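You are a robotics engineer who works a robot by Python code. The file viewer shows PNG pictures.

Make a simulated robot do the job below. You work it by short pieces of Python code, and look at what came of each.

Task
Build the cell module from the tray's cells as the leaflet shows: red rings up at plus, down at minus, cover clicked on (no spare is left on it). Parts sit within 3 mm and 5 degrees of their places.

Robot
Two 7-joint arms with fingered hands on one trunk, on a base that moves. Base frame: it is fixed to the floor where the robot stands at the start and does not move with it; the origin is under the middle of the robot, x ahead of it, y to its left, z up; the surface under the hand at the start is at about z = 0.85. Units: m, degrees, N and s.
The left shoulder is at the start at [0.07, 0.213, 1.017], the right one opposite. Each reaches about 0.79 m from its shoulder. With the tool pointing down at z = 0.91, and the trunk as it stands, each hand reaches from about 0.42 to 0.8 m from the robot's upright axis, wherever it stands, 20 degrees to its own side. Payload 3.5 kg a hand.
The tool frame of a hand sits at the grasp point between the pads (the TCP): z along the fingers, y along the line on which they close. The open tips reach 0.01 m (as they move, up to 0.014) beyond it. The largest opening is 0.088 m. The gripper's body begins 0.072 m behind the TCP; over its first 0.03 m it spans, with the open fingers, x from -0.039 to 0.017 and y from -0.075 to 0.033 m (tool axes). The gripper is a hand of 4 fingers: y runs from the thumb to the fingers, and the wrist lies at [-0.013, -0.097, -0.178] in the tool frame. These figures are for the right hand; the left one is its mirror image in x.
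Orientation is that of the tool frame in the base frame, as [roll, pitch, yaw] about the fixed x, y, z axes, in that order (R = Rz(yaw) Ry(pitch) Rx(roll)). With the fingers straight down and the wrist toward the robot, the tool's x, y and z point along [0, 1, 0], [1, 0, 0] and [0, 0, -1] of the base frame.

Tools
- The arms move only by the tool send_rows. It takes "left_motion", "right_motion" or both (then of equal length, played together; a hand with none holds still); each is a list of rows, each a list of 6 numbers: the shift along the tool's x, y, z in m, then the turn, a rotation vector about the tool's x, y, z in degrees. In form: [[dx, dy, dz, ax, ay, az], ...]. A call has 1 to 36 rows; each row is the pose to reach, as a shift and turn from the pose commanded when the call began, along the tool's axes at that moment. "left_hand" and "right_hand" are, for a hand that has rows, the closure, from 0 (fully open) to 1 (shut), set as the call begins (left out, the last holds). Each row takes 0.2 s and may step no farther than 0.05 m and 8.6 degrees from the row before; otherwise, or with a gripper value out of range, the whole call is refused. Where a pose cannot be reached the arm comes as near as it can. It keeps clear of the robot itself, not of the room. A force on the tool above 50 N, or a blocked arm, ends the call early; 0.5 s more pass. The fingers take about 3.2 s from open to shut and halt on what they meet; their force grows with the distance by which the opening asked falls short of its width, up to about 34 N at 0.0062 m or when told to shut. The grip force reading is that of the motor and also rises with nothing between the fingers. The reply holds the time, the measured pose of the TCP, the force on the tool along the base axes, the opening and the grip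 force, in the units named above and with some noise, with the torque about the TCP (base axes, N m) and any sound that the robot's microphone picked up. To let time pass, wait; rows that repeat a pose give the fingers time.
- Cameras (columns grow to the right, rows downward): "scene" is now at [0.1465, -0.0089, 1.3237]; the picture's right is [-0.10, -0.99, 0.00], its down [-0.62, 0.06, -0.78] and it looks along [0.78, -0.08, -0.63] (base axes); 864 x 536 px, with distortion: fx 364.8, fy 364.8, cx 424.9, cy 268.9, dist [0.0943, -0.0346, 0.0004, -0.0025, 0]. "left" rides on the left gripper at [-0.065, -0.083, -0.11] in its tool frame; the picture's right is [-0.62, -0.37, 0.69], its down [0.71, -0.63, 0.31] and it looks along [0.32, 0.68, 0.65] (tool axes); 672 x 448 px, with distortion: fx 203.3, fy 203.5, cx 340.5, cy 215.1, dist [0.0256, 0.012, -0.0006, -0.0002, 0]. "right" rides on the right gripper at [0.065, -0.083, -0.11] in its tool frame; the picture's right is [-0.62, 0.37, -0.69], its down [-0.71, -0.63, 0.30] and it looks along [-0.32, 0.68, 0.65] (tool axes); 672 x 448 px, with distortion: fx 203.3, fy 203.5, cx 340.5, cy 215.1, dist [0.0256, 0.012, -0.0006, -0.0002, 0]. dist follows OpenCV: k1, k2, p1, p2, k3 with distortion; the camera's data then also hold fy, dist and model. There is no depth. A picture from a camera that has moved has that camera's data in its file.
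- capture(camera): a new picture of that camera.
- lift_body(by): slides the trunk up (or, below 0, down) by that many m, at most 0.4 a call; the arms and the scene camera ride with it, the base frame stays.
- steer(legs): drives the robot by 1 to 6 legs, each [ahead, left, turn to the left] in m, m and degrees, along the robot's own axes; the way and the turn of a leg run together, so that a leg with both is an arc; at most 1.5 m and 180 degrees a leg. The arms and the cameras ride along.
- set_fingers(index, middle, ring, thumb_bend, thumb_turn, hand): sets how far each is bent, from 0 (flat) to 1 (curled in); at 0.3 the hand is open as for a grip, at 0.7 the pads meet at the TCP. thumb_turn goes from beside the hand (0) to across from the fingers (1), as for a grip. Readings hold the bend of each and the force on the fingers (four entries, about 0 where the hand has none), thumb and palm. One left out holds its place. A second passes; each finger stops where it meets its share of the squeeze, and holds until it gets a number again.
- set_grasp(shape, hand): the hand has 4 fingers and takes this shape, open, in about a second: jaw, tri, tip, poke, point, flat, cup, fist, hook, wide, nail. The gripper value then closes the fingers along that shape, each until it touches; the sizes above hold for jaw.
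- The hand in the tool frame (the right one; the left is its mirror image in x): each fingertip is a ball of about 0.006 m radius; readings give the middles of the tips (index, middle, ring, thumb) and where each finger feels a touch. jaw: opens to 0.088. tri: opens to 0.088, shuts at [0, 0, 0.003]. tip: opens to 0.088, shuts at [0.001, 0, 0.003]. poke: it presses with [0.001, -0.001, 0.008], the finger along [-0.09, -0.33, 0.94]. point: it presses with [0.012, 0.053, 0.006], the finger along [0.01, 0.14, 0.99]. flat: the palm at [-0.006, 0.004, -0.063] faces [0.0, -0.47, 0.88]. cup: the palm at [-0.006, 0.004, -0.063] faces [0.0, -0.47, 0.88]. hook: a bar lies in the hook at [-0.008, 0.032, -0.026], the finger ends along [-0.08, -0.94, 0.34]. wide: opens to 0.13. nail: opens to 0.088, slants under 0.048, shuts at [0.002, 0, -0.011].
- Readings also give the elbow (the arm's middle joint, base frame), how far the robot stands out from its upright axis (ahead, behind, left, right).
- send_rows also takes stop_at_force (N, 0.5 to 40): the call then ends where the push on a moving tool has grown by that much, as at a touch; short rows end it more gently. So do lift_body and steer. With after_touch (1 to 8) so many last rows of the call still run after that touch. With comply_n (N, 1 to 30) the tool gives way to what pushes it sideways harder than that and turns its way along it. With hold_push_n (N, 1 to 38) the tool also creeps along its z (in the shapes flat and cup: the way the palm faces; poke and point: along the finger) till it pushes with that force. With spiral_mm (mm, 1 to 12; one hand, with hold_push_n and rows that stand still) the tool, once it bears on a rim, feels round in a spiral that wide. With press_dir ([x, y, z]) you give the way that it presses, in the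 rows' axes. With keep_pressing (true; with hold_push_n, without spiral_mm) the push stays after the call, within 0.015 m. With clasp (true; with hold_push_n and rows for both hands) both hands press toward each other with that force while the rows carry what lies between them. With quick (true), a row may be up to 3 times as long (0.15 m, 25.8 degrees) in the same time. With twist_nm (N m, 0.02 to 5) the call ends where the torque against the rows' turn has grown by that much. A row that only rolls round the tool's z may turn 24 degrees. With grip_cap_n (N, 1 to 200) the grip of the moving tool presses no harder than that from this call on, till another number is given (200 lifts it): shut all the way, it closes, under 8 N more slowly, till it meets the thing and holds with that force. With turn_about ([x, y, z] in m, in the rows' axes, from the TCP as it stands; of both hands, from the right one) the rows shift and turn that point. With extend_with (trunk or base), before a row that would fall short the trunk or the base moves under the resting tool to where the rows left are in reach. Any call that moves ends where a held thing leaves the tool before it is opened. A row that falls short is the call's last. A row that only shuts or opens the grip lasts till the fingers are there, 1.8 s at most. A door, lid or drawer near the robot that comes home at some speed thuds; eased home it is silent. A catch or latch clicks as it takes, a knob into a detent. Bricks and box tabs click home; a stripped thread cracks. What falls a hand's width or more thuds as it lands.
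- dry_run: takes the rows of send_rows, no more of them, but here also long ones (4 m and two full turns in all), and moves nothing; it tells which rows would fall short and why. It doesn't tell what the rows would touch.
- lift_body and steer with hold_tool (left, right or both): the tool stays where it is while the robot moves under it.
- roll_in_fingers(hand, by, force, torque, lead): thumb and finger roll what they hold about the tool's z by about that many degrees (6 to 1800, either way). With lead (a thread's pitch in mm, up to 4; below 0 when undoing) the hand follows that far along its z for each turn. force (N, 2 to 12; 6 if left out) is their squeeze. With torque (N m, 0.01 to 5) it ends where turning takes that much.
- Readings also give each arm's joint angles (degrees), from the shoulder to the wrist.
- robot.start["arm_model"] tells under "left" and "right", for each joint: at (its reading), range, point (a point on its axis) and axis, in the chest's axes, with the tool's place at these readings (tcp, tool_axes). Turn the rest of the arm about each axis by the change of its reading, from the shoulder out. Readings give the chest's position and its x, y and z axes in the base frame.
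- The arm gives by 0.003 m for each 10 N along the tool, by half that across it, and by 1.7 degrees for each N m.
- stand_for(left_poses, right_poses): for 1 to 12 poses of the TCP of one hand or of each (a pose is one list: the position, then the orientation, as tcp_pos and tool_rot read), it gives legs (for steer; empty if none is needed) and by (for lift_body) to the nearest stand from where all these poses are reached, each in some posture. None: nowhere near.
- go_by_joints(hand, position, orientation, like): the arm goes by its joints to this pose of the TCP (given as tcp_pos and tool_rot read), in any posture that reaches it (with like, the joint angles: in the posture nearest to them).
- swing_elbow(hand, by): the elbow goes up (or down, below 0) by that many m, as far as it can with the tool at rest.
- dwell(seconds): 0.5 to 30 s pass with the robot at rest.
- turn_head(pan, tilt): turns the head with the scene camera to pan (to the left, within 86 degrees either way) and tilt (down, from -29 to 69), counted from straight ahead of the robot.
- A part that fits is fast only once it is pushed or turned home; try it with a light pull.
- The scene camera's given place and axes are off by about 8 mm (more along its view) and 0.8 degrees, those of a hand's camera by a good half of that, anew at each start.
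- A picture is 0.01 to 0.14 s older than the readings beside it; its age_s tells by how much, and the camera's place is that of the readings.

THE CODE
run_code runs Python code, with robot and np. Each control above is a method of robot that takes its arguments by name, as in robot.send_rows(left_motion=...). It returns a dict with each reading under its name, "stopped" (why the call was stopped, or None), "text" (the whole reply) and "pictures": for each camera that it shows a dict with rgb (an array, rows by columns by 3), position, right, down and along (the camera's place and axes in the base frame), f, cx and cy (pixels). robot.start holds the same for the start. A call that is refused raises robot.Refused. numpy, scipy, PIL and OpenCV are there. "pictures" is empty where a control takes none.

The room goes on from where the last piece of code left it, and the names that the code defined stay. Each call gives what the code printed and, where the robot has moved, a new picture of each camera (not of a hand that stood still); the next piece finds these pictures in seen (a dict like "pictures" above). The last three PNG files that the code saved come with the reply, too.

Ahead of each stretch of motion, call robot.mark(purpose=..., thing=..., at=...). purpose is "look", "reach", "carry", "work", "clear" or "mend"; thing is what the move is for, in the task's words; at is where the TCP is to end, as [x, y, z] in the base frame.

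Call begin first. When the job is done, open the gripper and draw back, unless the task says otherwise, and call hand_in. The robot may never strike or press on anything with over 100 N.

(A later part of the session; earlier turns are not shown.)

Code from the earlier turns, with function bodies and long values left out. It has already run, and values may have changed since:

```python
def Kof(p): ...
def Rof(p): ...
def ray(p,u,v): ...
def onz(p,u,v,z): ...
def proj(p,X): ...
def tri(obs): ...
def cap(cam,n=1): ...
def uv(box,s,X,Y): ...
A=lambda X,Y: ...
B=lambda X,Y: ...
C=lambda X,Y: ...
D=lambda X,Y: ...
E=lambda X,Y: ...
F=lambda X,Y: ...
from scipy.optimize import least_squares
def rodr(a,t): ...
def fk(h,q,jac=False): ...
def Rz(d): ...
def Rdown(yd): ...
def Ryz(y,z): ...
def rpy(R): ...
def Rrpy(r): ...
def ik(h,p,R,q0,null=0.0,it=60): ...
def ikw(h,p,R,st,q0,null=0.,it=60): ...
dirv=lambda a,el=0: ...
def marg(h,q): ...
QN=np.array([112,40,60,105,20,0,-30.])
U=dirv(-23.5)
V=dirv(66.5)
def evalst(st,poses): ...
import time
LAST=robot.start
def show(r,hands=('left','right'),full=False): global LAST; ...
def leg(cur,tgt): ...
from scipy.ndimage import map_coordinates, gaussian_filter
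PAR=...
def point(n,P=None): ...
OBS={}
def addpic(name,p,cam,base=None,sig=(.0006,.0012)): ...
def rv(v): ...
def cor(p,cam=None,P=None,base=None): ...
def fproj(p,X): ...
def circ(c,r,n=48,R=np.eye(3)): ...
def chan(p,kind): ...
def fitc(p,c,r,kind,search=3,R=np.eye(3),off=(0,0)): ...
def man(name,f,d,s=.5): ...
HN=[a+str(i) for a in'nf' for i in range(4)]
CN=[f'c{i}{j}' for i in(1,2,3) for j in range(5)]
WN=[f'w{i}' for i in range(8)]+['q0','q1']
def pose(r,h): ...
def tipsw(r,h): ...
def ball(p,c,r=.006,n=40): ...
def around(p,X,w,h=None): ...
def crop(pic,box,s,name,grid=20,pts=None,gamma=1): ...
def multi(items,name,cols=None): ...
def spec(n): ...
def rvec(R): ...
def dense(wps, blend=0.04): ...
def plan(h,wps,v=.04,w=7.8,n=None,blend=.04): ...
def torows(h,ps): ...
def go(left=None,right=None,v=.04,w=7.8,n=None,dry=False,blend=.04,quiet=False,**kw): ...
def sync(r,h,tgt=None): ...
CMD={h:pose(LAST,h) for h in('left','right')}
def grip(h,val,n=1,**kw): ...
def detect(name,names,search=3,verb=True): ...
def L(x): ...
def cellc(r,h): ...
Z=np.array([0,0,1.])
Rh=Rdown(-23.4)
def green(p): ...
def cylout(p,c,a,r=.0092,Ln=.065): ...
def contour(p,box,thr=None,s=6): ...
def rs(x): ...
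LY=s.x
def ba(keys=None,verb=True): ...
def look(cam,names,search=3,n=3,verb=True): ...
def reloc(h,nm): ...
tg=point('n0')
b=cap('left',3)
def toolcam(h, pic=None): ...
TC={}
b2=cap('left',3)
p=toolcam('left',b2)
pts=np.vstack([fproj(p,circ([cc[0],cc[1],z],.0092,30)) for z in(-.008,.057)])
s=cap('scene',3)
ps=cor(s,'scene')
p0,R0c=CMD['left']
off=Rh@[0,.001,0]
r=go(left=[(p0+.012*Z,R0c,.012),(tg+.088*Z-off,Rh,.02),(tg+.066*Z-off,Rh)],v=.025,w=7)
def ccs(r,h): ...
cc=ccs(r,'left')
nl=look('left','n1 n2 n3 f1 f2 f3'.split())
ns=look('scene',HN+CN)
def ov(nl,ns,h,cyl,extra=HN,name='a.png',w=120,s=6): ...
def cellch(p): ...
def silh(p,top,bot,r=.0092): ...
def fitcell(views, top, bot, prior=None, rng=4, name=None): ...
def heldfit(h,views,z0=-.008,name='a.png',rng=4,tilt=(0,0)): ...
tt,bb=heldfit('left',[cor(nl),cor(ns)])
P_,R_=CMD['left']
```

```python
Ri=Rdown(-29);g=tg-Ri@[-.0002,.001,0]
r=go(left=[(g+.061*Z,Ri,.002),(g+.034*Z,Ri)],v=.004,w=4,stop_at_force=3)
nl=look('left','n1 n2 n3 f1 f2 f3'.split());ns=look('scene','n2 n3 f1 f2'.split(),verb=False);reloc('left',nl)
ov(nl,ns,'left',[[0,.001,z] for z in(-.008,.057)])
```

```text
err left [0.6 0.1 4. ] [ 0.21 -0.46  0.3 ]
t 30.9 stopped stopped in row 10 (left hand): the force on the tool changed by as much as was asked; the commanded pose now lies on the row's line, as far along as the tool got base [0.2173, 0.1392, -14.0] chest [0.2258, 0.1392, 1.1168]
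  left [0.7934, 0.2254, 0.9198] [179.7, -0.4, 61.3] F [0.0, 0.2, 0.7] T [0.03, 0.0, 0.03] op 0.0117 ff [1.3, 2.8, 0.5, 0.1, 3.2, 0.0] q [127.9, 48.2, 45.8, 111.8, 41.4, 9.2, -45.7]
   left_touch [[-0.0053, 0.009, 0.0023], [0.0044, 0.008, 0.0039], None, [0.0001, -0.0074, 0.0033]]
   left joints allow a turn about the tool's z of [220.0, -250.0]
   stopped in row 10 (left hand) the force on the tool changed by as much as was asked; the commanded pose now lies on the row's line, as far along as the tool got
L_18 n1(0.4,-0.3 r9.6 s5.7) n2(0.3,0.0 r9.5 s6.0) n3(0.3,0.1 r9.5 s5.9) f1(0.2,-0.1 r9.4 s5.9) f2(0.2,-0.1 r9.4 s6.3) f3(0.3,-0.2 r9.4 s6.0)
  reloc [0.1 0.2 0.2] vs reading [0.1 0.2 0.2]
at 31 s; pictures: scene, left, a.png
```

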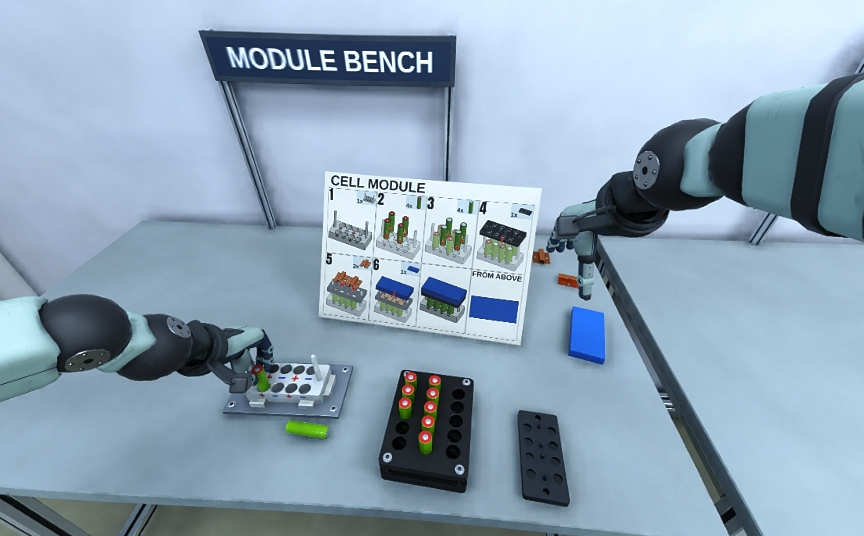

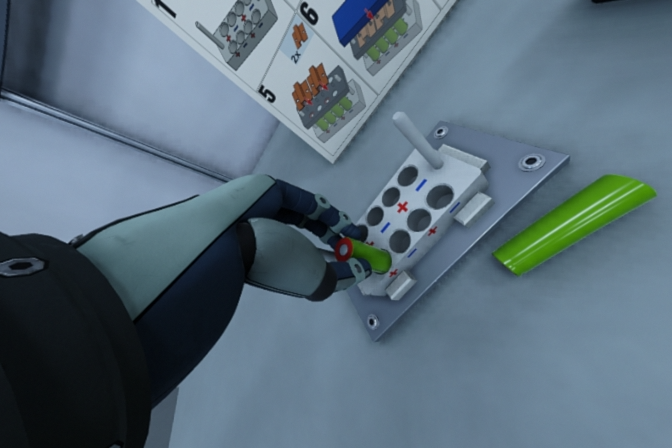

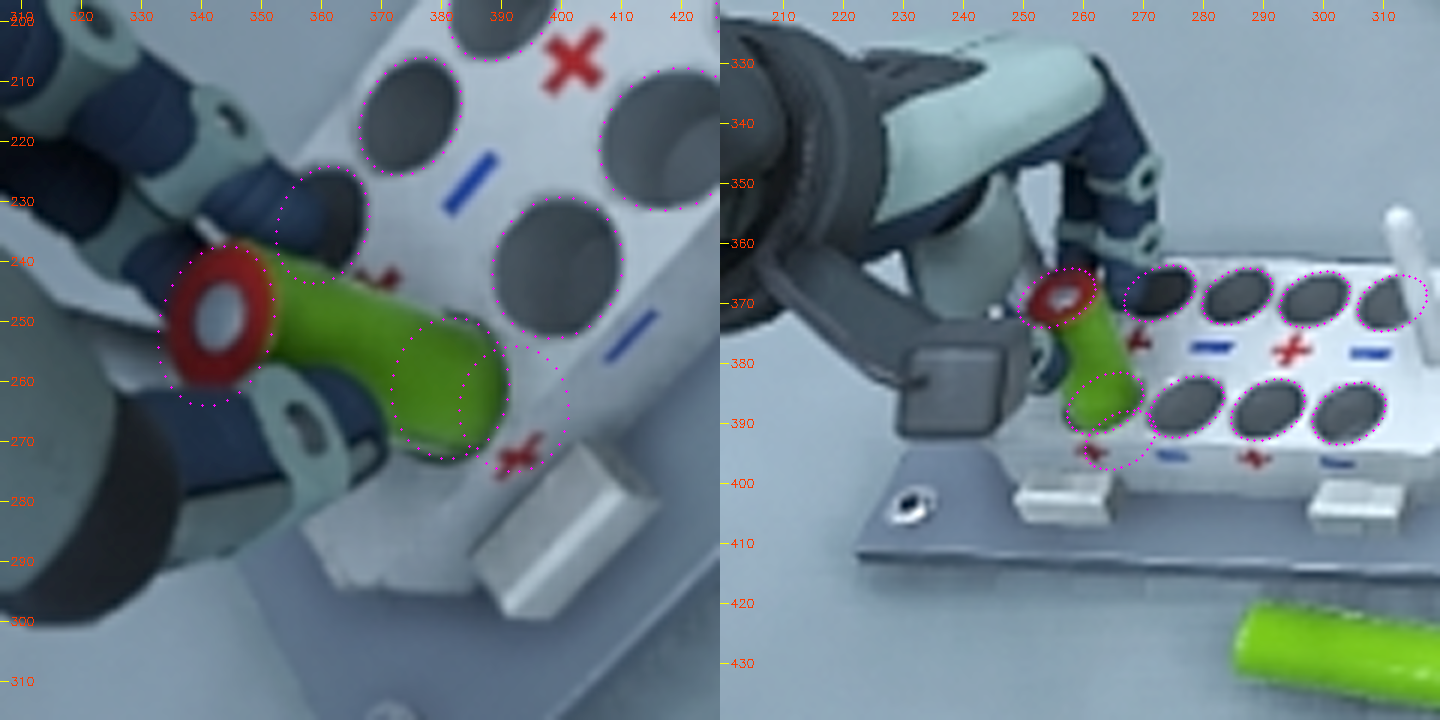

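```python
robot.mark(purpose='clear',thing='cell in its plus pocket',at=[0.73,0.25,1.03])
r=grip('left',0.75)
n2_=look('left','n1 n2 n3 f1 f2 f3'.split());reloc('left',n2_)
def topz(nm,n,z0=.927,search=3):
    p=cor(nm);X=point(n).copy();X[2]=z0;u,rr,s=fitc(p,X,.0039,'light',search);o,d=ray(p,*u)
    t=((X-o)[:2]@d[:2])/(d[:2]@d[:2]);Y=o+t*d;return round(Y[2],4),((Y-X)[:2]*1000).round(1),round(rr,4),round(s,1)
print(topz(nl,'n0'),topz(n2_,'n0'))
ax=dirv(LY[3]);vs=[cor(x) for x in('L5','S5','L_16',nl)]
lt,lb=fitcell(vs,LY[:3]+.0325*ax-.002*Z,LY[:3]-.0325*ax-.002*Z,lambda t,b:[(t[2]-b[2])/.0002],rng=8)
print(lt,lb,np.degrees(np.arctan2(*(lt-lb)[[1,0]])))
multi([(p,around(p,[lt,lb],200,130),3,silh(p,lt,lb)[0]) for p in vs],'a.png',2)
```

```text
err left [ 0.1  0.3 -0.4] [ 0.08 -0.06 -0.02]
t 32.0 stopped None base [0.2173, 0.1391, -14.0] chest [0.2257, 0.139, 1.1168]
  left [0.7936, 0.2259, 0.9196] [179.7, -0.5, 61.3] F [0.6, 0.0, 2.2] T [0.03, -0.07, -0.05] op 0.0195 ff [0.1, 0.0, 1.4, 0.1, 0.0, 0.0] q [127.9, 48.3, 45.8, 111.8, 41.3, 9.2, -45.8]
   left_mean force [-0.13, 0.08, 0.98]
   left_touch [None, None, [0.0234, 0.0169, -0.0242], None]
   right_mean force [0.01, -0.04, -0.1]
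   left joints allow a turn about the tool's z of [220.0, -250.0]
  tips [[-0.0084, 0.017, 0.0042], [0.0072, 0.0165, 0.0042], [0.0206, -0.0048, -0.0513], [-0.0003, -0.0186, 0.0034]]
L_20 n1(0.4,-0.3 r9.5 s5.9) n2(0.3,-0.1 r9.5 s6.3) n3(0.2,-0.0 r9.5 s6.4) f1(0.2,-0.3 r9.3 s6.3) f2(0.1,-0.1 r9.3 s6.6) f3(0.1,-0.2 r9.4 s6.5)
  reloc [0.  0.4 0.1] vs reading [-0.   0.2  0.3]
(np.float64(0.9281), array([ 0.1, -0.7]), np.float64(0.0037), np.float64(4.1)) (np.float64(0.9278), array([-0.,  0.]), np.float64(0.0038), np.float64(4.2))
  cellfit edges [58, 58, 58, 58] bias -0.65 sd [0.1 0.1 0.3 0.1 0.1 0.3]
[0.7235 0.1944 0.8597] [0.6914 0.1375 0.8597] 60.60808965531061
at 32 s; pictures: scene, left, a.png
```

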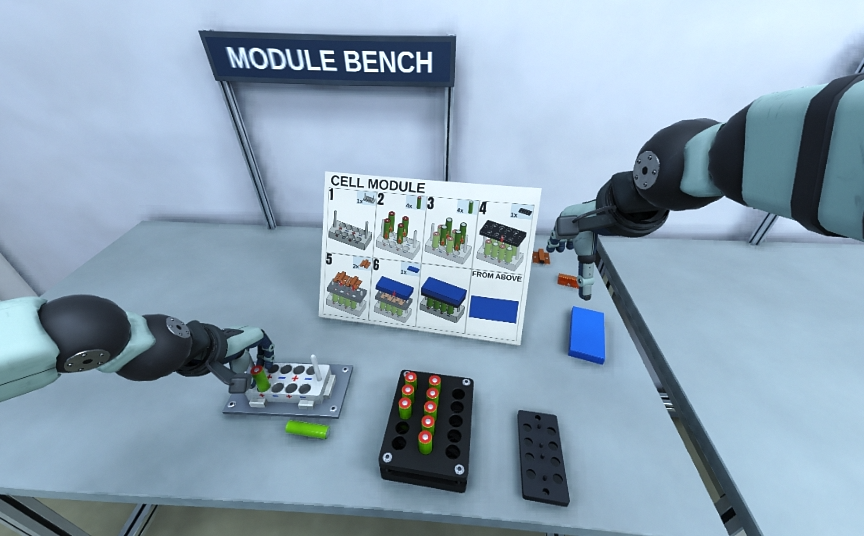

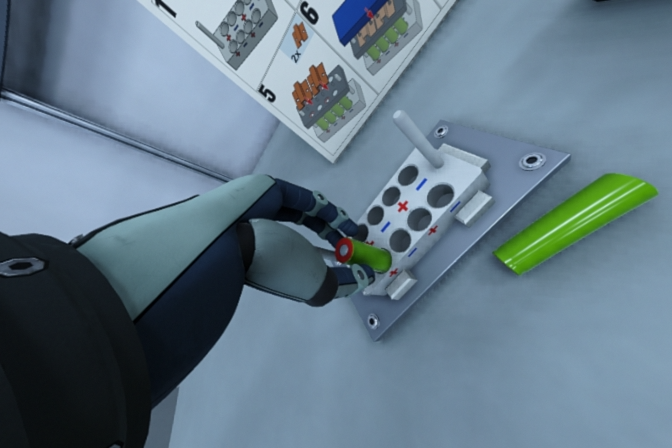

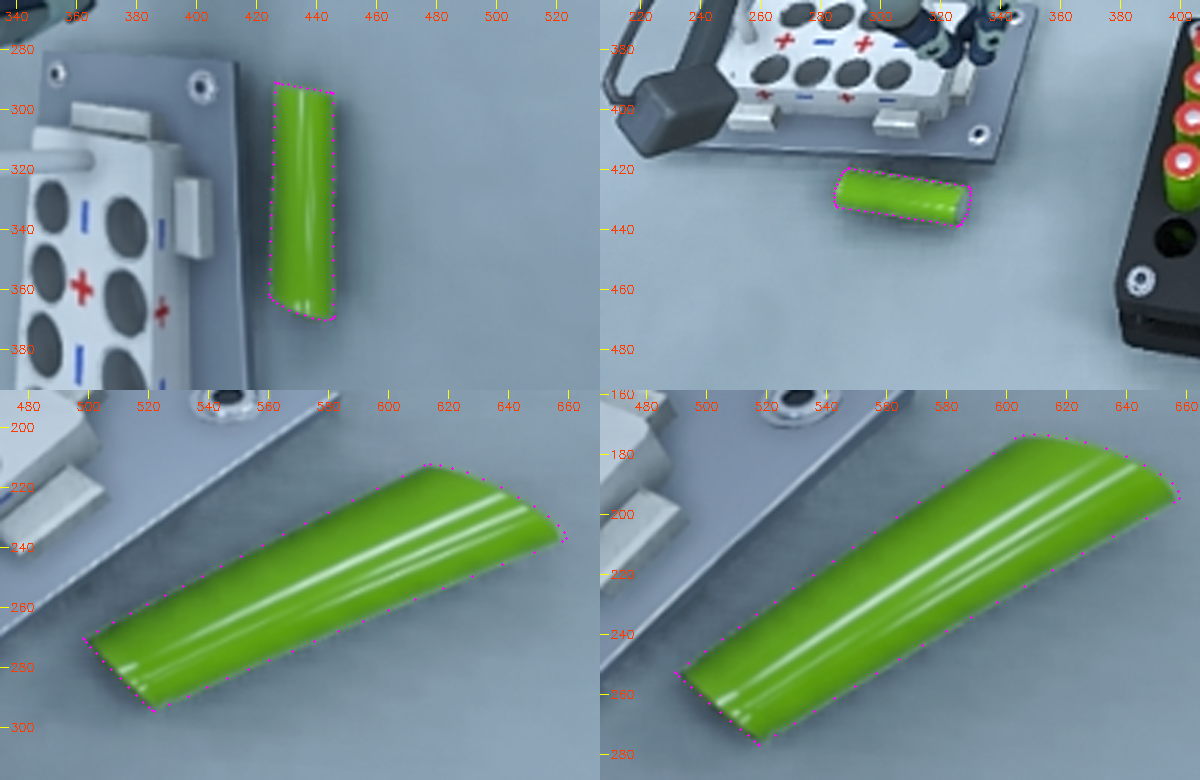

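```python
ax=dirv(60.6);un=dirv(-29.4)
Rp=rodr(un,np.radians(16))@Rdown(-29.4);gp=lb+.021*ax-Rp@[0,0,.003]
Hc=np.array([.673,.144,.95]);Rt=rodr(un,np.radians(45));axH=Rt@ax
RL=Ryz(un,-axH);pL=Hc+.0245*axH
robot.mark(purpose='mend',thing='fallen cell',at=L(gp))
r=robot.set_grasp(shape='tri',hand='right');show(r,('right',));sync(r,'right');print(r['right_fingertips'])
p0,R0c=CMD['left']
WL=[(p0+.04*Z,R0c,.015),(pL+.11*axH,RL)];WR=[(gp+.12*Z-.06*ax,Rp,.08),(gp+.035*Z,Rp)]
go(left=WL,right=WR,dry=True)
go(right=[(gp+.12*Z-.06*ax,Rp,.08),(gp,Rp)],dry=True)
```

```text
t 32.9 stopped None base [0.2173, 0.1392, -14.0] chest [0.2257, 0.1391, 1.1168]
  right [0.6607, -0.2138, 1.1137] [-179.9, 0.0, 76.1] F [-1.1, -0.8, -0.2] T [-0.03, -0.02, -0.01] op 0.0865 ff [0.1, 0.1, 0.0, 0.0, 0.0, 0.1] q [169.8, -8.9, -17.9, 109.6, -20.8, -24.1, 2.7]
   left_touch [None, None, [0.0235, 0.0167, -0.0235], None]
[[0.0072, 0.0493, 0.0019], [-0.0071, 0.0503, 0.0027], [-0.0209, -0.0057, -0.0424], [-0.0001, -0.0503, 0.001]]
13 rows: right hand would fall short: row 3, 4, 5, 6, 7, 8, 9, 10, 11, 12, 13 (row 3: the arm would meet the robot's body; short by 0.027 m and 2.0 degrees; another posture of the arm reaches the last pose; with extend_with the robot looks for a place from which the rows are in reach)
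left fingertips at the last pose, as now bent (base frame): [[0.73, 0.212, 1.048], [0.736, 0.22, 1.038], [0.74, 0.274, 1.067], [0.703, 0.234, 1.043]]
right fingertips at the last pose, as now bent (base frame): [[0.747, 0.137, 0.898], [0.741, 0.125, 0.893], [0.68, 0.13, 0.933], [0.657, 0.18, 0.897]]
14 rows: right hand would fall short: row 3, 4, 5, 6, 7, 8, 9, 10, 11, 12, 13, 14 (row 3: the arm would meet the robot's body; short by 0.026 m and 2.0 degrees; another posture of the arm reaches the last pose; with extend_with the robot looks for a place from which the rows are in reach)
right fingertips at the last pose, as now bent (base frame): [[0.747, 0.137, 0.863], [0.741, 0.125, 0.858], [0.68, 0.13, 0.898], [0.657, 0.18, 0.862]]
at 33 s; pictures: scene
```

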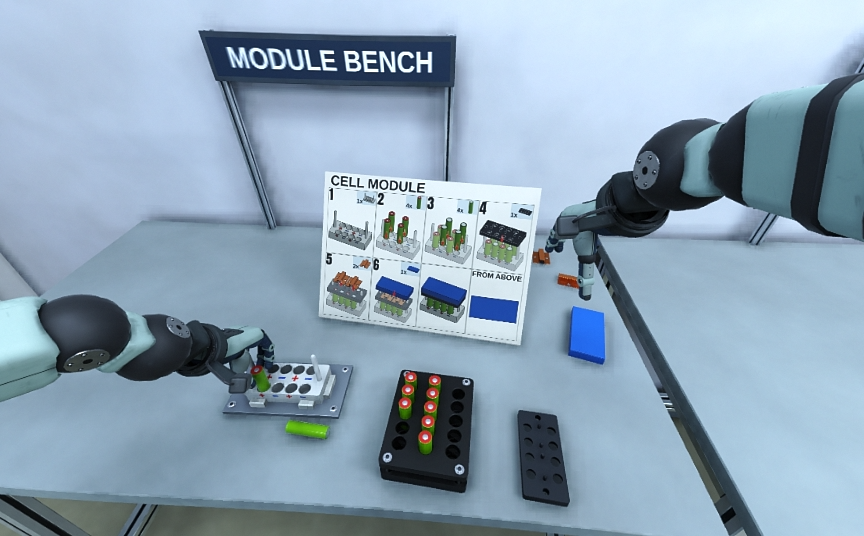

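```python
robot.mark(purpose='clear',thing='cell in its plus pocket',at=L(WL[-1][0]))
r=go(left=WL,left_hand=0.75,v=.03)
def stand():
    c=LAST['chest position'];return (c[0],c[1],LAST['robot x, y, heading'][2],c[2])
def fkw(h,q):
    st=stand();p,R,pts=fk(h,q);c=np.array([st[0],st[1],st[3]]);Rb=Rz(st[2]);return Rb@p+c,Rb@R,pts@Rb.T+c
q0=np.array(LAST['right_joint angles']);mid=gp+.13*Z-.09*ax
q1,e,_=ikw('right',mid,Rp,stand(),QN,1.);print(q1,e,mid)
for t in np.linspace(0,1,9):
    p,R,pts=fkw('right',q0+(q1-q0)*t);print(round(p@U,3),round(p@V,3),round(p[2],3),R[:,2].round(2),pts[3].round(2))
ns=look('scene','n1 n2 n3 f1 f2'.split(),verb=False);print(topz(ns,'n0'))
```

```text
err left [0.8 1.5 1. ] [-0.21  0.04 -0.03]
t 35.2 stopped None base [0.2173, 0.1391, -14.0] chest [0.225, 0.1378, 1.1173]
  left [0.7205, 0.2284, 1.0461] [179.9, 45.2, 60.5] F [-0.7, -0.5, 0.8] T [0.02, -0.02, -0.01] op 0.0213 ff [0.1, 0.0, 0.0, 0.0, 0.1, 0.0] q [138.4, 75.2, 52.1, 113.6, 35.9, -28.1, -32.9]
   left joints allow a turn about the tool's z of [90.0, -150.0]
[139.3349  -1.2048  66.0853 117.1918  61.4855   3.2641  47.6265] 5.284488368982036e-16 [0.6572 0.0766 0.9926]
0.689 0.066 1.117 [ 0. -0. -1.] [ 0.32 -0.07  1.4 ]
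0.693 0.105 1.076 [-0.03  0.03 -1.  ] [ 0.34 -0.07  1.39]
0.688 0.143 1.04 [-0.04  0.06 -1.  ] [ 0.36 -0.08  1.39]
0.676 0.18 1.01 [-0.05  0.08 -1.  ] [ 0.38 -0.08  1.38]
0.658 0.216 0.988 [-0.04  0.1  -0.99] [ 0.39 -0.09  1.37]
0.637 0.249 0.975 [-0.02  0.12 -0.99] [ 0.41 -0.09  1.36]
0.615 0.28 0.971 [ 0.02  0.15 -0.99] [ 0.42 -0.09  1.35]
0.593 0.308 0.977 [ 0.07  0.19 -0.98] [ 0.43 -0.1   1.34]
0.572 0.332 0.993 [ 0.14  0.24 -0.96] [ 0.44 -0.1   1.33]
(np.float64(0.9271), array([ 0.1, -0.4]), np.float64(0.0036), np.float64(6.6))
at 35 s; pictures: scene, left
```

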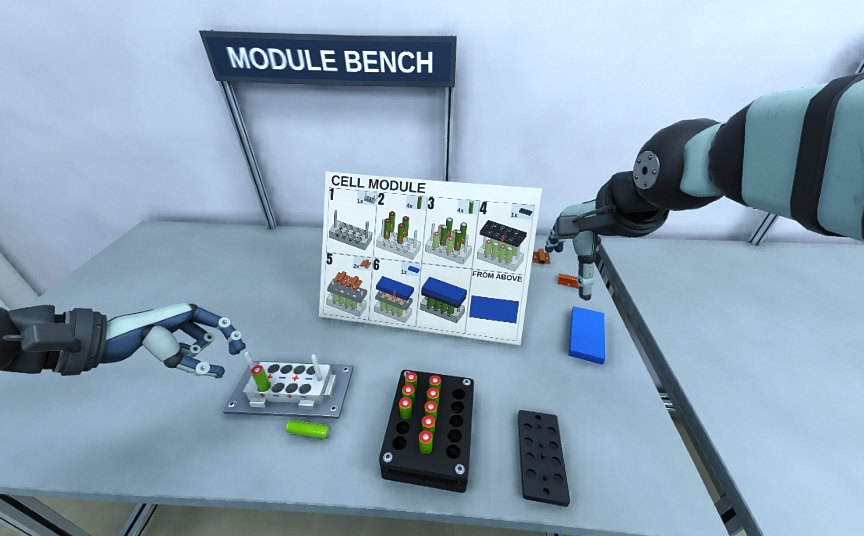

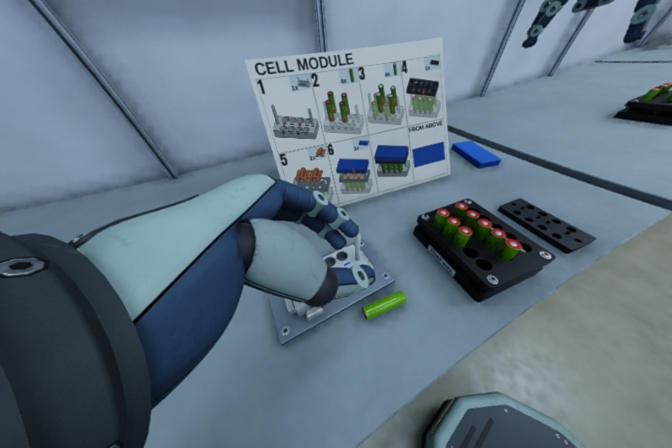

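```python
nl=look('left','c12 c13 c20 c21 c22 c23 e10 e11'.split()+WN,verb=False)
robot.mark(purpose='mend',thing='fallen cell',at=L(gp))
mid=gp+.135*Z-.09*ax
r=robot.go_by_joints(hand='right',position=L(mid),orientation=L(rpy(Rp)),like=L(q1));show(r,('right',));sync(r,'right',(mid,Rp))
nr=look('right',[],n=3)
go(right=[(gp+.06*Z,Rp,.03),(gp,Rp)],dry=True)
p=cor(nr);crop(p,(0,0,672,448),2,'a.png',50,np.vstack([fproj(p,circ(point(n),spec(n)[0],24)) for n in CN+WN+HN if (point(n)-p['position'])@p['along']>.05]))
```

```text
t 38.6 stopped None base [0.2173, 0.1392, -14.0] chest [0.2254, 0.1383, 1.1168]
  right [0.6576, 0.0772, 0.9986] [-179.7, -15.8, 60.4] F [0.2, 0.0, 0.5] T [-0.03, 0.02, 0.02] op 0.0865 ff [0.0, 0.0, 0.1, 0.0, 0.0, 0.0] q [140.2, -0.4, 67.0, 117.4, 62.1, 2.1, 47.4]
  err right [0.4 0.6 1. ] [-0.03  0.35 -0.12]
R_23 
7 rows: every row is in reach
right fingertips at the last pose, as now bent (base frame): [[0.748, 0.137, 0.862], [0.742, 0.125, 0.858], [0.68, 0.129, 0.901], [0.658, 0.18, 0.861]]
at 39 s; pictures: scene, right, a.png
```

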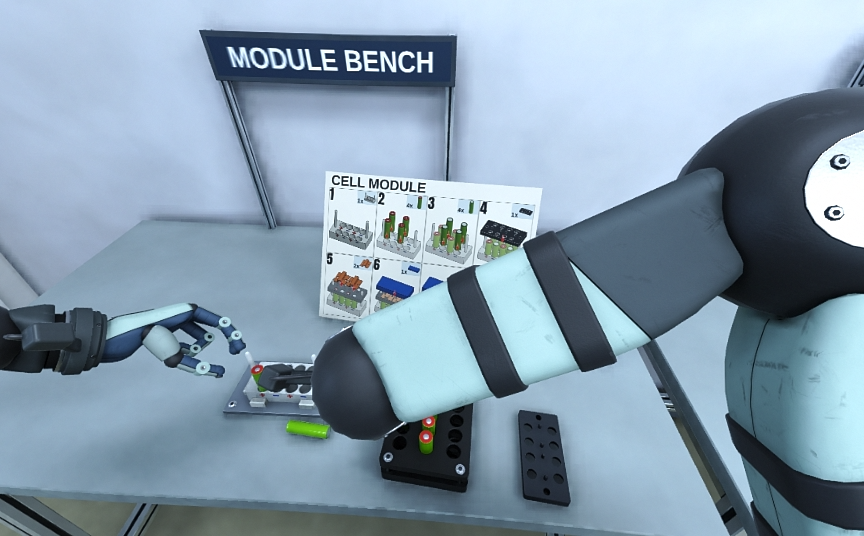

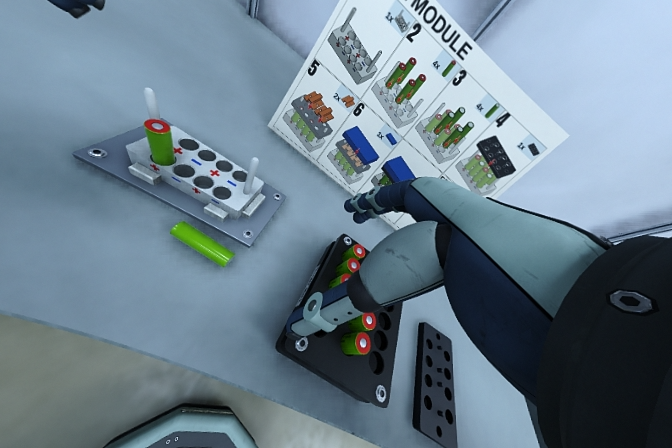

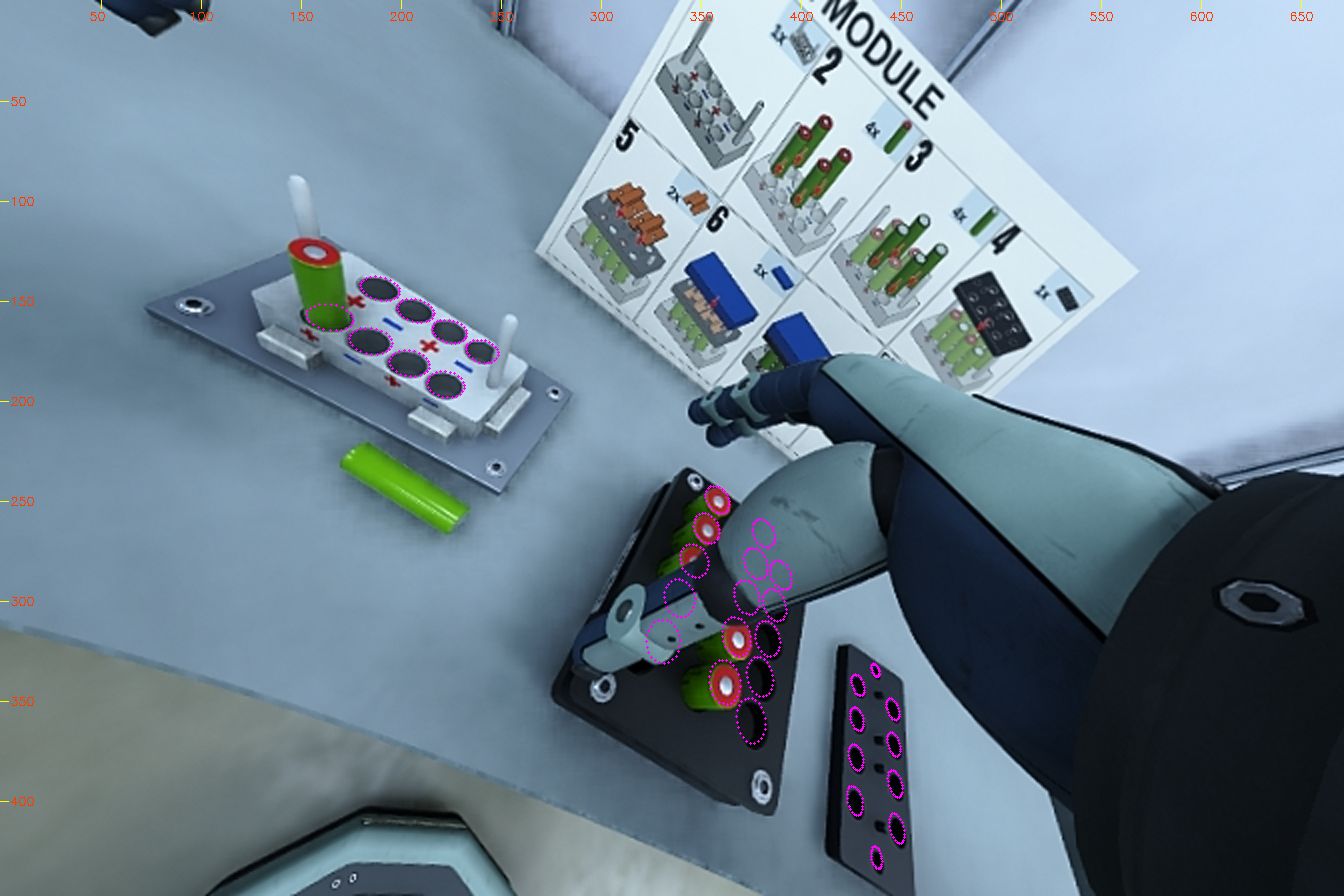

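```python
detect(nr,'n1 n2 n3 f0 f1 f2 f3 c20 c21 c13 c14'.split()+WN,2)
t=time.time();ba();print(time.time()-t)
vs=[cor(x) for x in('L5','S5','L_16','L_18',nr)]
lt,lb=fitcell(vs,lt,lb,lambda t,b:[(t[2]-b[2])/.0002],rng=4);print(lt,lb)
gp=lb+.021*ax-Rp@[0,.0005,.003]
reloc('right',nr)
r=go(right=[(gp+.07*Z-.008*un,Rp,.04),(gp+.025*Z,Rp)],n=10,right_hand=0.68,grip_cap_n=16)
nr=look('right','n1 n2 n3 f1 f2 f3 c20 c21'.split());reloc('right',nr)
p=cor(nr);P_,R_=CMD['right'];T=P_+np.array(r['right_fingertips'])@R_.T;print(r['right_fingertips'])
crop(p,(220,130,420,330),5,'a.png',10,np.vstack([silh(p,lt,lb)[0]]+[ball(p,t) for t in T[[0,1,3]]]),gamma=.7)
```

```text
R_23 n1(-1.2,0.5 r9.6 s7.0) n2(-1.1,0.6 r9.7 s7.6) n3(-1.0,0.6 r9.6 s8.0) f0(-1.0,0.3 r9.6 s7.8) f1(-1.0,0.2 r9.5 s8.3) f2(-0.7,0.4 r9.6 s8.0) f3(-1.2,0.4 r9.2 s7.1) c20(0.4,2.2 r9.3 s6.5) c21(0.7,2.7 r8.8 s6.5) c13(-0.2,0.6 r8.9 s5.6) c14(0.2,1.4 r9.1 s6.0) w0(0.5,2.3 r6.6 s4.8) w1(0.4,1.9 r6.7 s4.4) w2(0.5,1.7 r6.5 s4.1) w3(0.3,1.3 r6.5 s4.0) w4(0.7,2.3 r6.7 s4.8) w5(0.6,2.1 r6.5 s4.6) w6(0.5,1.7 r6.6 s4.4) w7(0.4,1.4 r6.4 s4.5) q0(0.8,2.6 r4.3 s4.7) Xq1(0.4,1.5 r4.1 s4.1)
{'S0': 0.35, 'R0': 0.29, 'L0': 0.39, 'S1': 0.26, 'R1': 0.4, 'L1': 0.28, 'S2': 0.3, 'L2': 0.28, 'R2': 0.5, 'L3': 0.54, 'S3': 0.45, 'L4': 0.11, 'L5': 0.42, 'S5': 0.34, 'L_15': 1.2, 'L_16': 0.17, 'S_17': 0.27, 'L_18': 0.39, 'S_19': 0.23, 'L_20': 0.3, 'S_21': 0.28, 'L_22': 0.65, 'R_23': 0.8}
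hold [  0.797    0.1869   0.8816 -23.2706] +- [0.0007 0.0007 0.0011 0.1667]
hg [0.0225 0.0361] +- [0.0001 0.0001]
tray [  0.6413  -0.0135   0.9236 -28.3068] +- [0.0008 0.0008 0.0009 0.1713]
tg [0.0226 0.0385 0.0271] +- [0.0001 0.0001 0.0001]
plate [  0.5561  -0.1578   0.8637 -27.6465] +- [0.001  0.001  0.001  0.1488]
post [0.0533] +- [0.0002]
scene [ 0.0051  0.0051  0.0003  0.0089 -0.0114 -0.0016] +- [0.0011 0.0013 0.0013 0.0015 0.0022 0.002 ]
left [-0.0024  0.0012  0.0053 -0.0029 -0.0002 -0.0018] +- [0.0008 0.0007 0.0008 0.0019 0.0015 0.0022]
right [-0.0004  0.0004  0.0026 -0.0002  0.0023 -0.0013] +- [0.0011 0.0011 0.001  0.0023 0.0021 0.0023]
b0 [-0.0008 -0.0007 -0.0007] +- [0.0009 0.001  0.0012]
tray0 [  0.6418  -0.0126   0.9235 -28.6993] +- [0.0008 0.0008 0.0009 0.1609]
7.465183973312378
  cellfit edges [58, 58, 58, 58, 59] bias -0.64 sd [0.1 0.1 0.2 0.1 0.1 0.3]
[0.7237 0.1947 0.8595] [0.6918 0.1377 0.8596]
  reloc [ 1.   0.  -0.3] vs reading [ 0.8 -0.3 -0.8]
  err right [-1.6  0.2  1.2] [ 0.13 -0.18 -0.03]
t 40.8 stopped None base [0.2173, 0.1392, -14.0] chest [0.2265, 0.1398, 1.118]
  right [0.6997, 0.1558, 0.8887] [179.9, -16.2, 60.6] F [0.4, 0.0, 0.2] T [0.0, 0.03, 0.02] op 0.0266 ff [0.1, 0.0, 0.0, 0.0, 0.0, 0.0] q [118.9, -19.1, 63.0, 94.8, 64.6, 13.7, 45.5]
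   right joints allow a turn about the tool's z of [0.0, -200.0]
R_24 n1(2.7,-0.1 r9.3 s7.0) n2(2.5,-0.2 r9.3 s7.3) n3(2.4,-0.4 r9.4 s7.5) f1(2.3,0.0 r9.2 s8.1) f2(2.1,-0.2 r9.3 s8.3) f3(2.0,-0.2 r9.3 s8.0) Xc21(2.2,1.5 r9.1 s0.0)
  reloc [-0.6  2.  -0.6] vs reading [-0.6  2.  -0.6]
[[0.0072, 0.0202, 0.0027], [-0.0063, 0.0203, 0.0028], [-0.0212, -0.0063, -0.0456], [0.0004, -0.0214, 0.0029]]
at 41 s; pictures: scene, right, a.png
```

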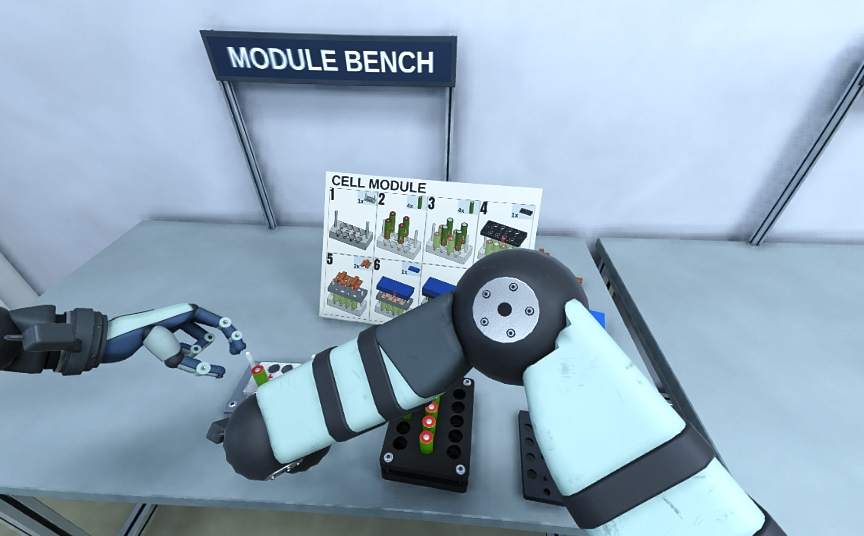

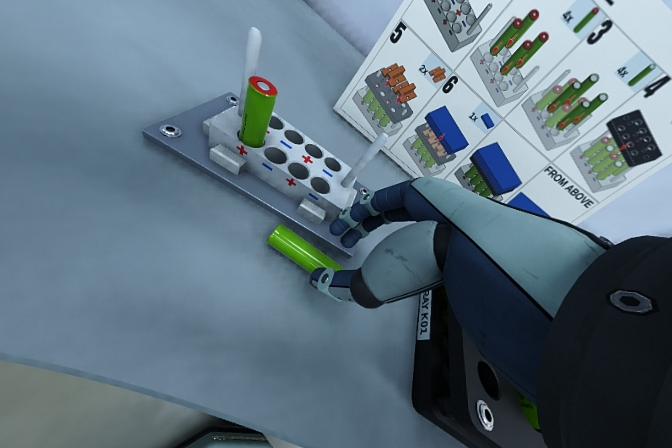

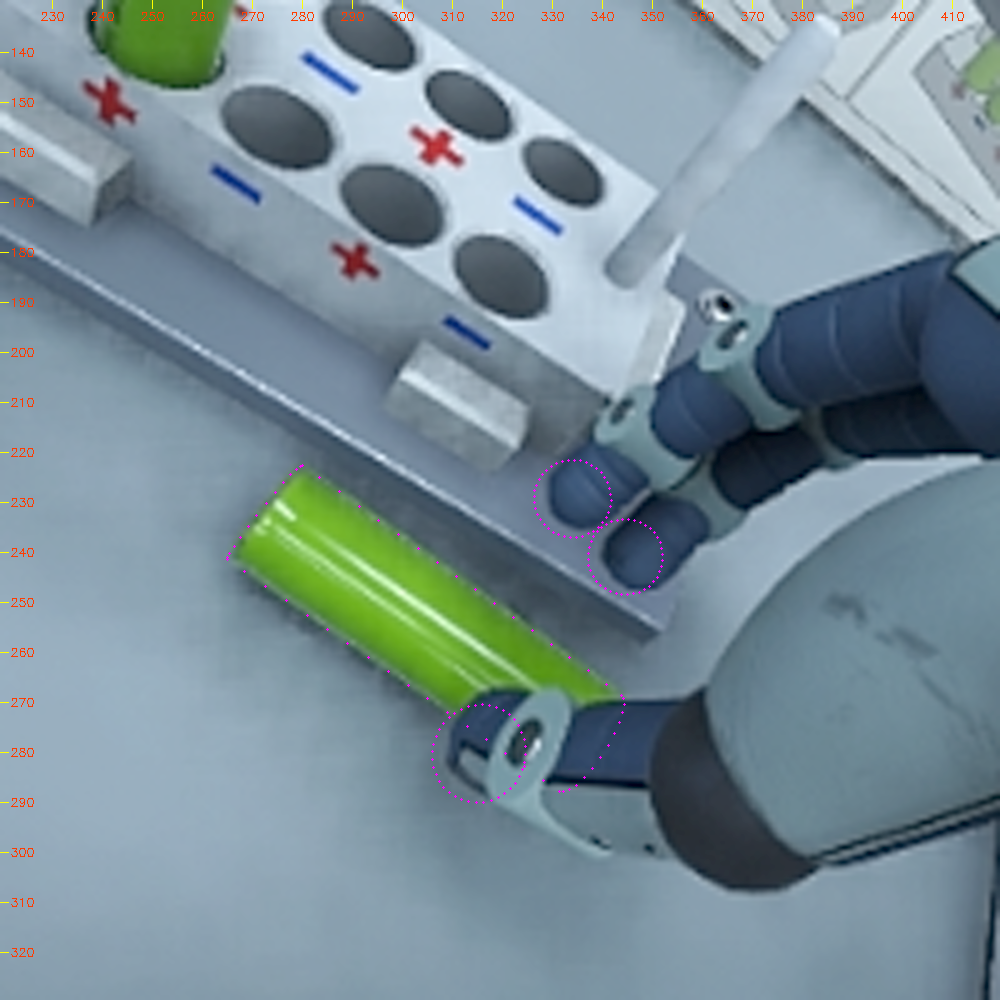

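```python
g=gp-.001*un+.0003*Z
r=go(right=[(g+.015*Z,Rp,.005),(g,Rp)],v=.005,right_hand=0.725,stop_at_force=3)
if r['stopped'] is None:
    r=grip('right',0.875,grip_cap_n=12)
    b=cap('right',2);crop(b,(270,190,400,310),7,'a.png',10,gamma=.7)
```

```text
err right [ 1.3 -1.   1.1] [-0.36 -0.02 -0.05]
t 43.0 stopped stopped in row 7 (right hand): the force on the tool changed by as much as was asked; the commanded pose now lies on the row's line, as far along as the tool got base [0.2173, 0.1392, -14.0] chest [0.2261, 0.1398, 1.1184]
  right [0.7017, 0.1551, 0.8639] [179.8, -15.7, 60.6] F [-0.9, -0.1, 2.4] T [-0.02, -0.03, 0.02] op 0.0241 ff [0.0, 2.1, 0.0, 0.0, 0.0, 0.1] q [113.4, -19.4, 62.5, 92.5, 66.1, 17.6, 43.7]
   right_touch [None, [-0.0084, 0.0253, 0.0043], None, None]
   right joints allow a turn about the tool's z of [10.0, -200.0]
   stopped in row 7 (right hand) the force on the tool changed by as much as was asked; the commanded pose now lies on the row's line, as far along as the tool got
at 43 s; pictures: scene, right
```

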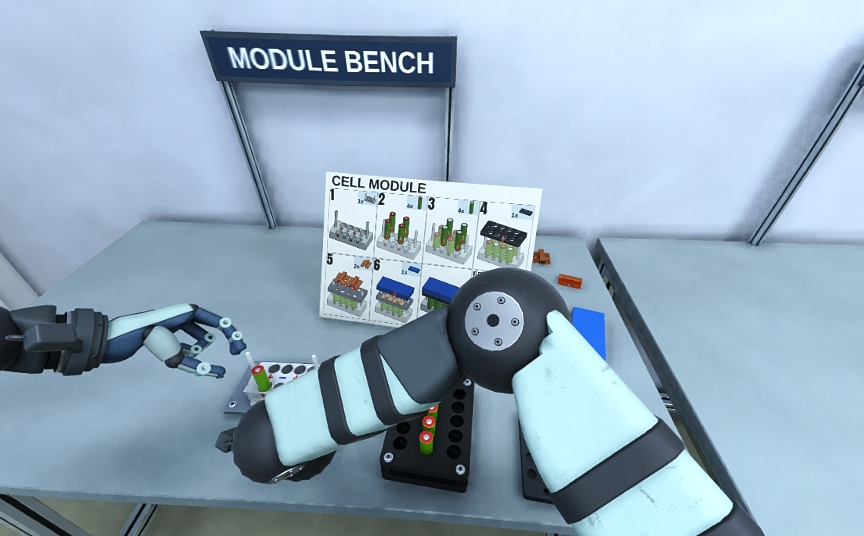

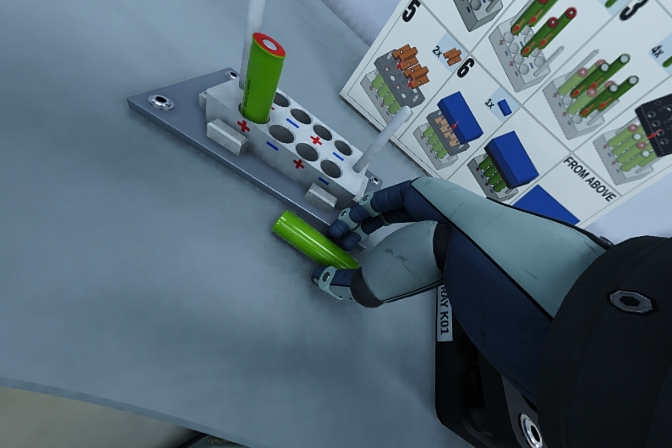

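```python
nr=look('right','n1 n2 n3 f1 f2 f3'.split());reloc('right',nr);print((g-CMD['right'][0])*1000)
r=go(right=[(g,Rp)],n=6,right_hand=0.875,grip_cap_n=12);print(r['right_fingertips'],r['right_finger_force'])
nr=look('right','n1 n2 n3 f1 f2 f3'.split(),verb=False);reloc('right',nr)
p=cor(nr);crop(p,(260,190,400,310),7,'a.png',10,silh(p,lt,lb)[0],gamma=.7)
P_,R_=CMD['right'];print(R_.T@(lt-P_),R_.T@(lb-P_))
```

```text
R_25 n1(1.8,1.6 r9.3 s7.1) n2(1.6,1.4 r9.3 s7.7) n3(1.5,1.3 r9.4 s7.7) f1(1.5,1.4 r9.2 s8.1) f2(1.5,1.2 r9.2 s8.0) f3(1.6,1.3 r9.3 s7.9)
  reloc [0.8 1.4 0. ] vs reading [0.8 1.4 0. ]
[-2.1208 -0.401  -1.156 ]
  err right [-0.8 -3.5  0.9] [ 0.08 -0.27 -0.06]
t 45.0 stopped None base [0.2173, 0.1392, -14.0] chest [0.2264, 0.1398, 1.1185]
  right [0.6996, 0.1526, 0.8637] [179.8, -16.2, 60.6] F [0.0, -0.6, 2.1] T [-0.01, 0.0, 0.0] op 0.014 ff [5.3, 6.0, 0.0, 0.1, 10.9, 0.0] q [113.4, -19.0, 62.5, 93.6, 66.0, 18.3, 44.4]
   right_touch [[0.0072, 0.0092, 0.0041], [-0.0083, 0.009, 0.0034], None, [-0.0003, -0.0089, 0.0031]]
   right joints allow a turn about the tool's z of [10.0, -200.0]
[[0.0073, 0.0129, 0.0031], [-0.0083, 0.0132, 0.0032], [-0.0207, -0.0045, -0.054], [-0.0002, -0.0132, 0.0016]] 11.8
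  reloc [-0.1  0.5 -0.3] vs reading [-0.1  0.5 -0.3]
[0.0451 0.0006 0.0171] [-0.0175  0.0009 -0.0012]
at 45 s; pictures: scene, right, a.png
```

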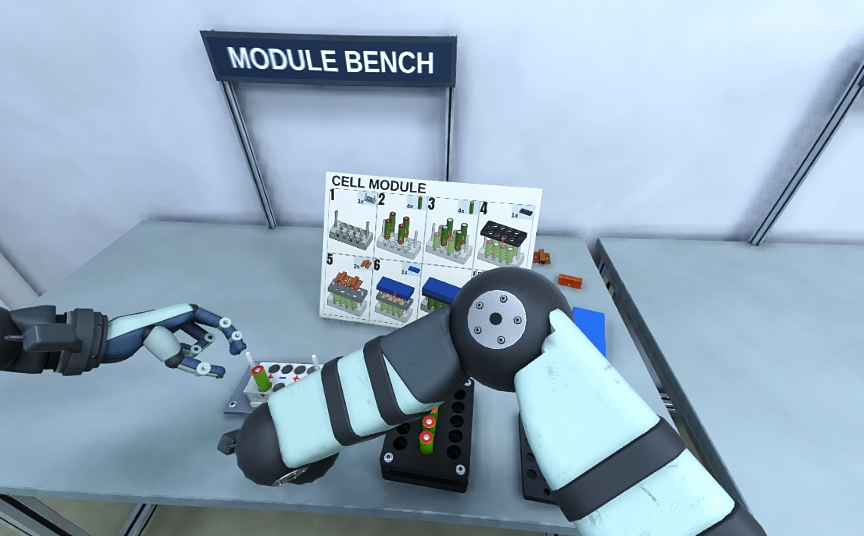

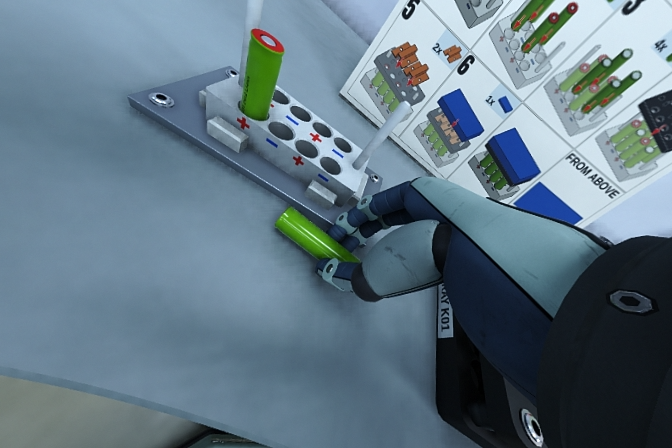

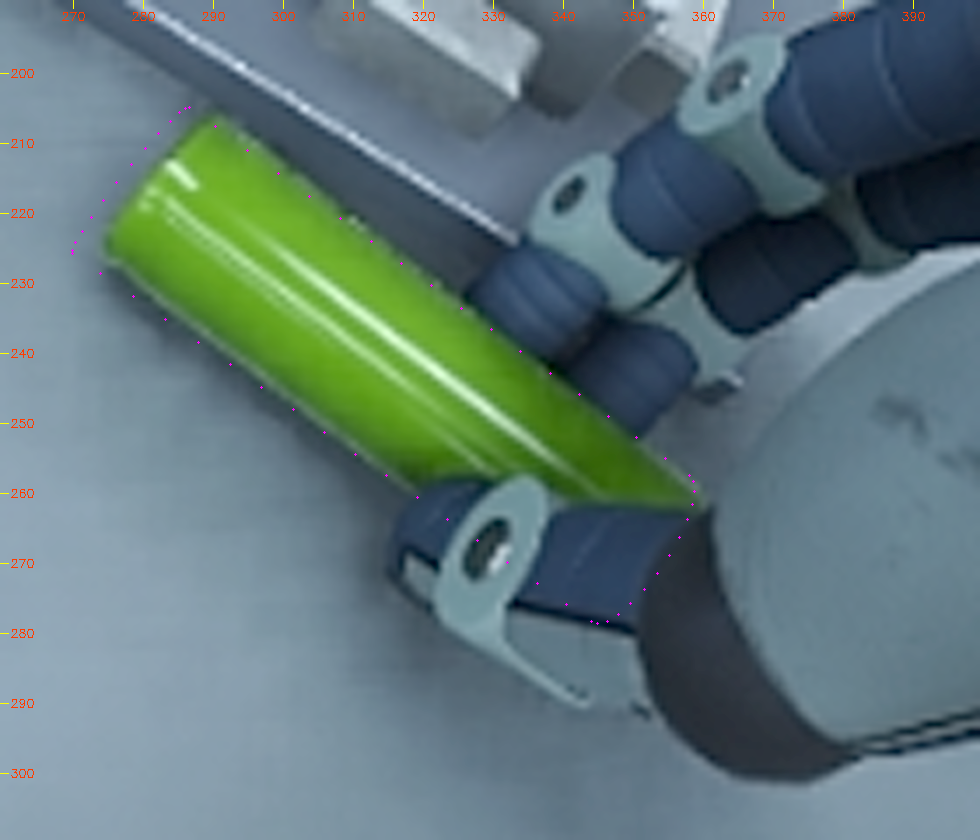

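```python
P_,R_=CMD['right'];ct=R_.T@(lt-.002*ax-P_);cb=R_.T@(lb-.002*ax-P_)
RR=Rt@Rp;Hc=np.array([.673,.144,.935]);pR=Hc-RR@((ct+cb)/2)
robot.mark(purpose='mend',thing='fallen cell, to the left hand',at=L(pR))
WR=[(P_+.035*Z-.003*un,R_,.02),(pR,RR)];pL=Hc+.0245*axH;WL=[(pL+.06*axH,RL)]
go(right=WR,left=WL,v=.012,w=5.5,dry=True)
r=go(right=WR,left=WL,v=.012,w=5.5,left_hand=0.69);print(r['right_finger_force'])
nr=look('right','n1 n2 n3 f1 f2 f3'.split(),4);nl=look('left','c12 c13 c20 c21 c22 c23 e10 e11'.split()+WN,4);ns=look('scene',WN,verb=False)
P_,R_=pose(r,'right')
multi([(p,around(p,[P_+R_@ct,P_+R_@cb],130,130),4,silh(p,P_+R_@ct,P_+R_@cb)[0]) for p in map(cor,(nr,nl,ns))],'a.png')
```

```text
13 rows: every row is in reach
left fingertips at the last pose, as now bent (base frame): [[0.712, 0.18, 0.997], [0.717, 0.19, 0.987], [0.719, 0.241, 1.013], [0.684, 0.203, 0.992]]
right fingertips at the last pose, as now bent (base frame): [[0.681, 0.133, 0.932], [0.678, 0.126, 0.919], [0.635, 0.086, 0.935], [0.656, 0.141, 0.927]]
  err left [-1.6  0.2 -1. ] [-0.05  0.11 -0.07]
  err right [ 1.6 -0.3 -0.8] [0.14 0.25 0.32]
t 48.0 stopped None base [0.2173, 0.1392, -14.0] chest [0.2254, 0.1396, 1.1181]
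  left [0.7007, 0.1963, 0.9938] [-179.9, 45.1, 60.6] F [-0.3, 0.3, 0.0] T [0.02, -0.01, 0.02] op 0.0251 ff [0.0, 0.0, 0.0, 0.0, 0.0, 0.0] q [131.3, 73.9, 49.0, 120.6, 27.2, -17.6, -32.4]
  right [0.6679, 0.1334, 0.9274] [-179.4, -61.0, 60.4] F [1.4, 0.3, -0.9] T [-0.01, -0.03, -0.01] op 0.0137 ff [4.1, 6.2, 0.1, 0.0, 10.4, 0.0] q [113.2, 5.4, 51.9, 127.4, 24.2, 65.8, 45.4]
   right_touch [[0.0065, 0.0095, 0.0038], [-0.0074, 0.0089, 0.0031], None, [-0.0008, -0.0085, 0.0028]]
   left joints allow a turn about the tool's z of [210.0, -250.0]
   right joints allow a turn about the tool's z of [0.0, 0.0]
12.2
R_27 Xn1(-1.0,1.7 r10.2 s1.9) Xn2(1.2,-0.1 r10.0 s2.3) Xn3(1.3,-0.4 r8.8 s4.3) Xf1(0.6,-0.0 r8.6 s7.1) f2(0.2,0.3 r9.2 s8.1) Xf3(-1.5,1.0 r7.7 s6.6)
L_28 Xc12(6.4,-6.0 r10.6 s3.5) Xc13(-1.6,-0.8 r7.4 s5.1) Xc20(-11.7,4.9 r10.4 s2.5) Xc21(2.2,-3.9 r8.2 s2.1) Xc22(-1.3,-0.4 r7.7 s3.3) c23(-1.4,0.7 r9.2 s5.7) Xe10(-19.9,-20.7 r19.4 s1.5) Xe11(0.7,4.7 r9.1 s1.2) w0(1.6,-1.5 r6.9 s2.7) Xw1(-1.4,-0.4 r5.1 s3.8) Xw2(-1.6,0.7 r5.9 s3.6) Xw3(-1.4,0.7 r5.9 s3.5) Xw4(-4.1,-0.8 r5.8 s0.9) Xw5(-0.4,0.7 r7.3 s3.0) Xw6(-1.2,0.5 r6.1 s3.6) Xw7(-1.1,0.6 r6.2 s3.8) Xq0(-2.5,1.7 r5.3 s1.7) Xq1(-2.2,0.1 r5.3 s3.2)
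at 48 s; pictures: scene, right, left, a.png
```

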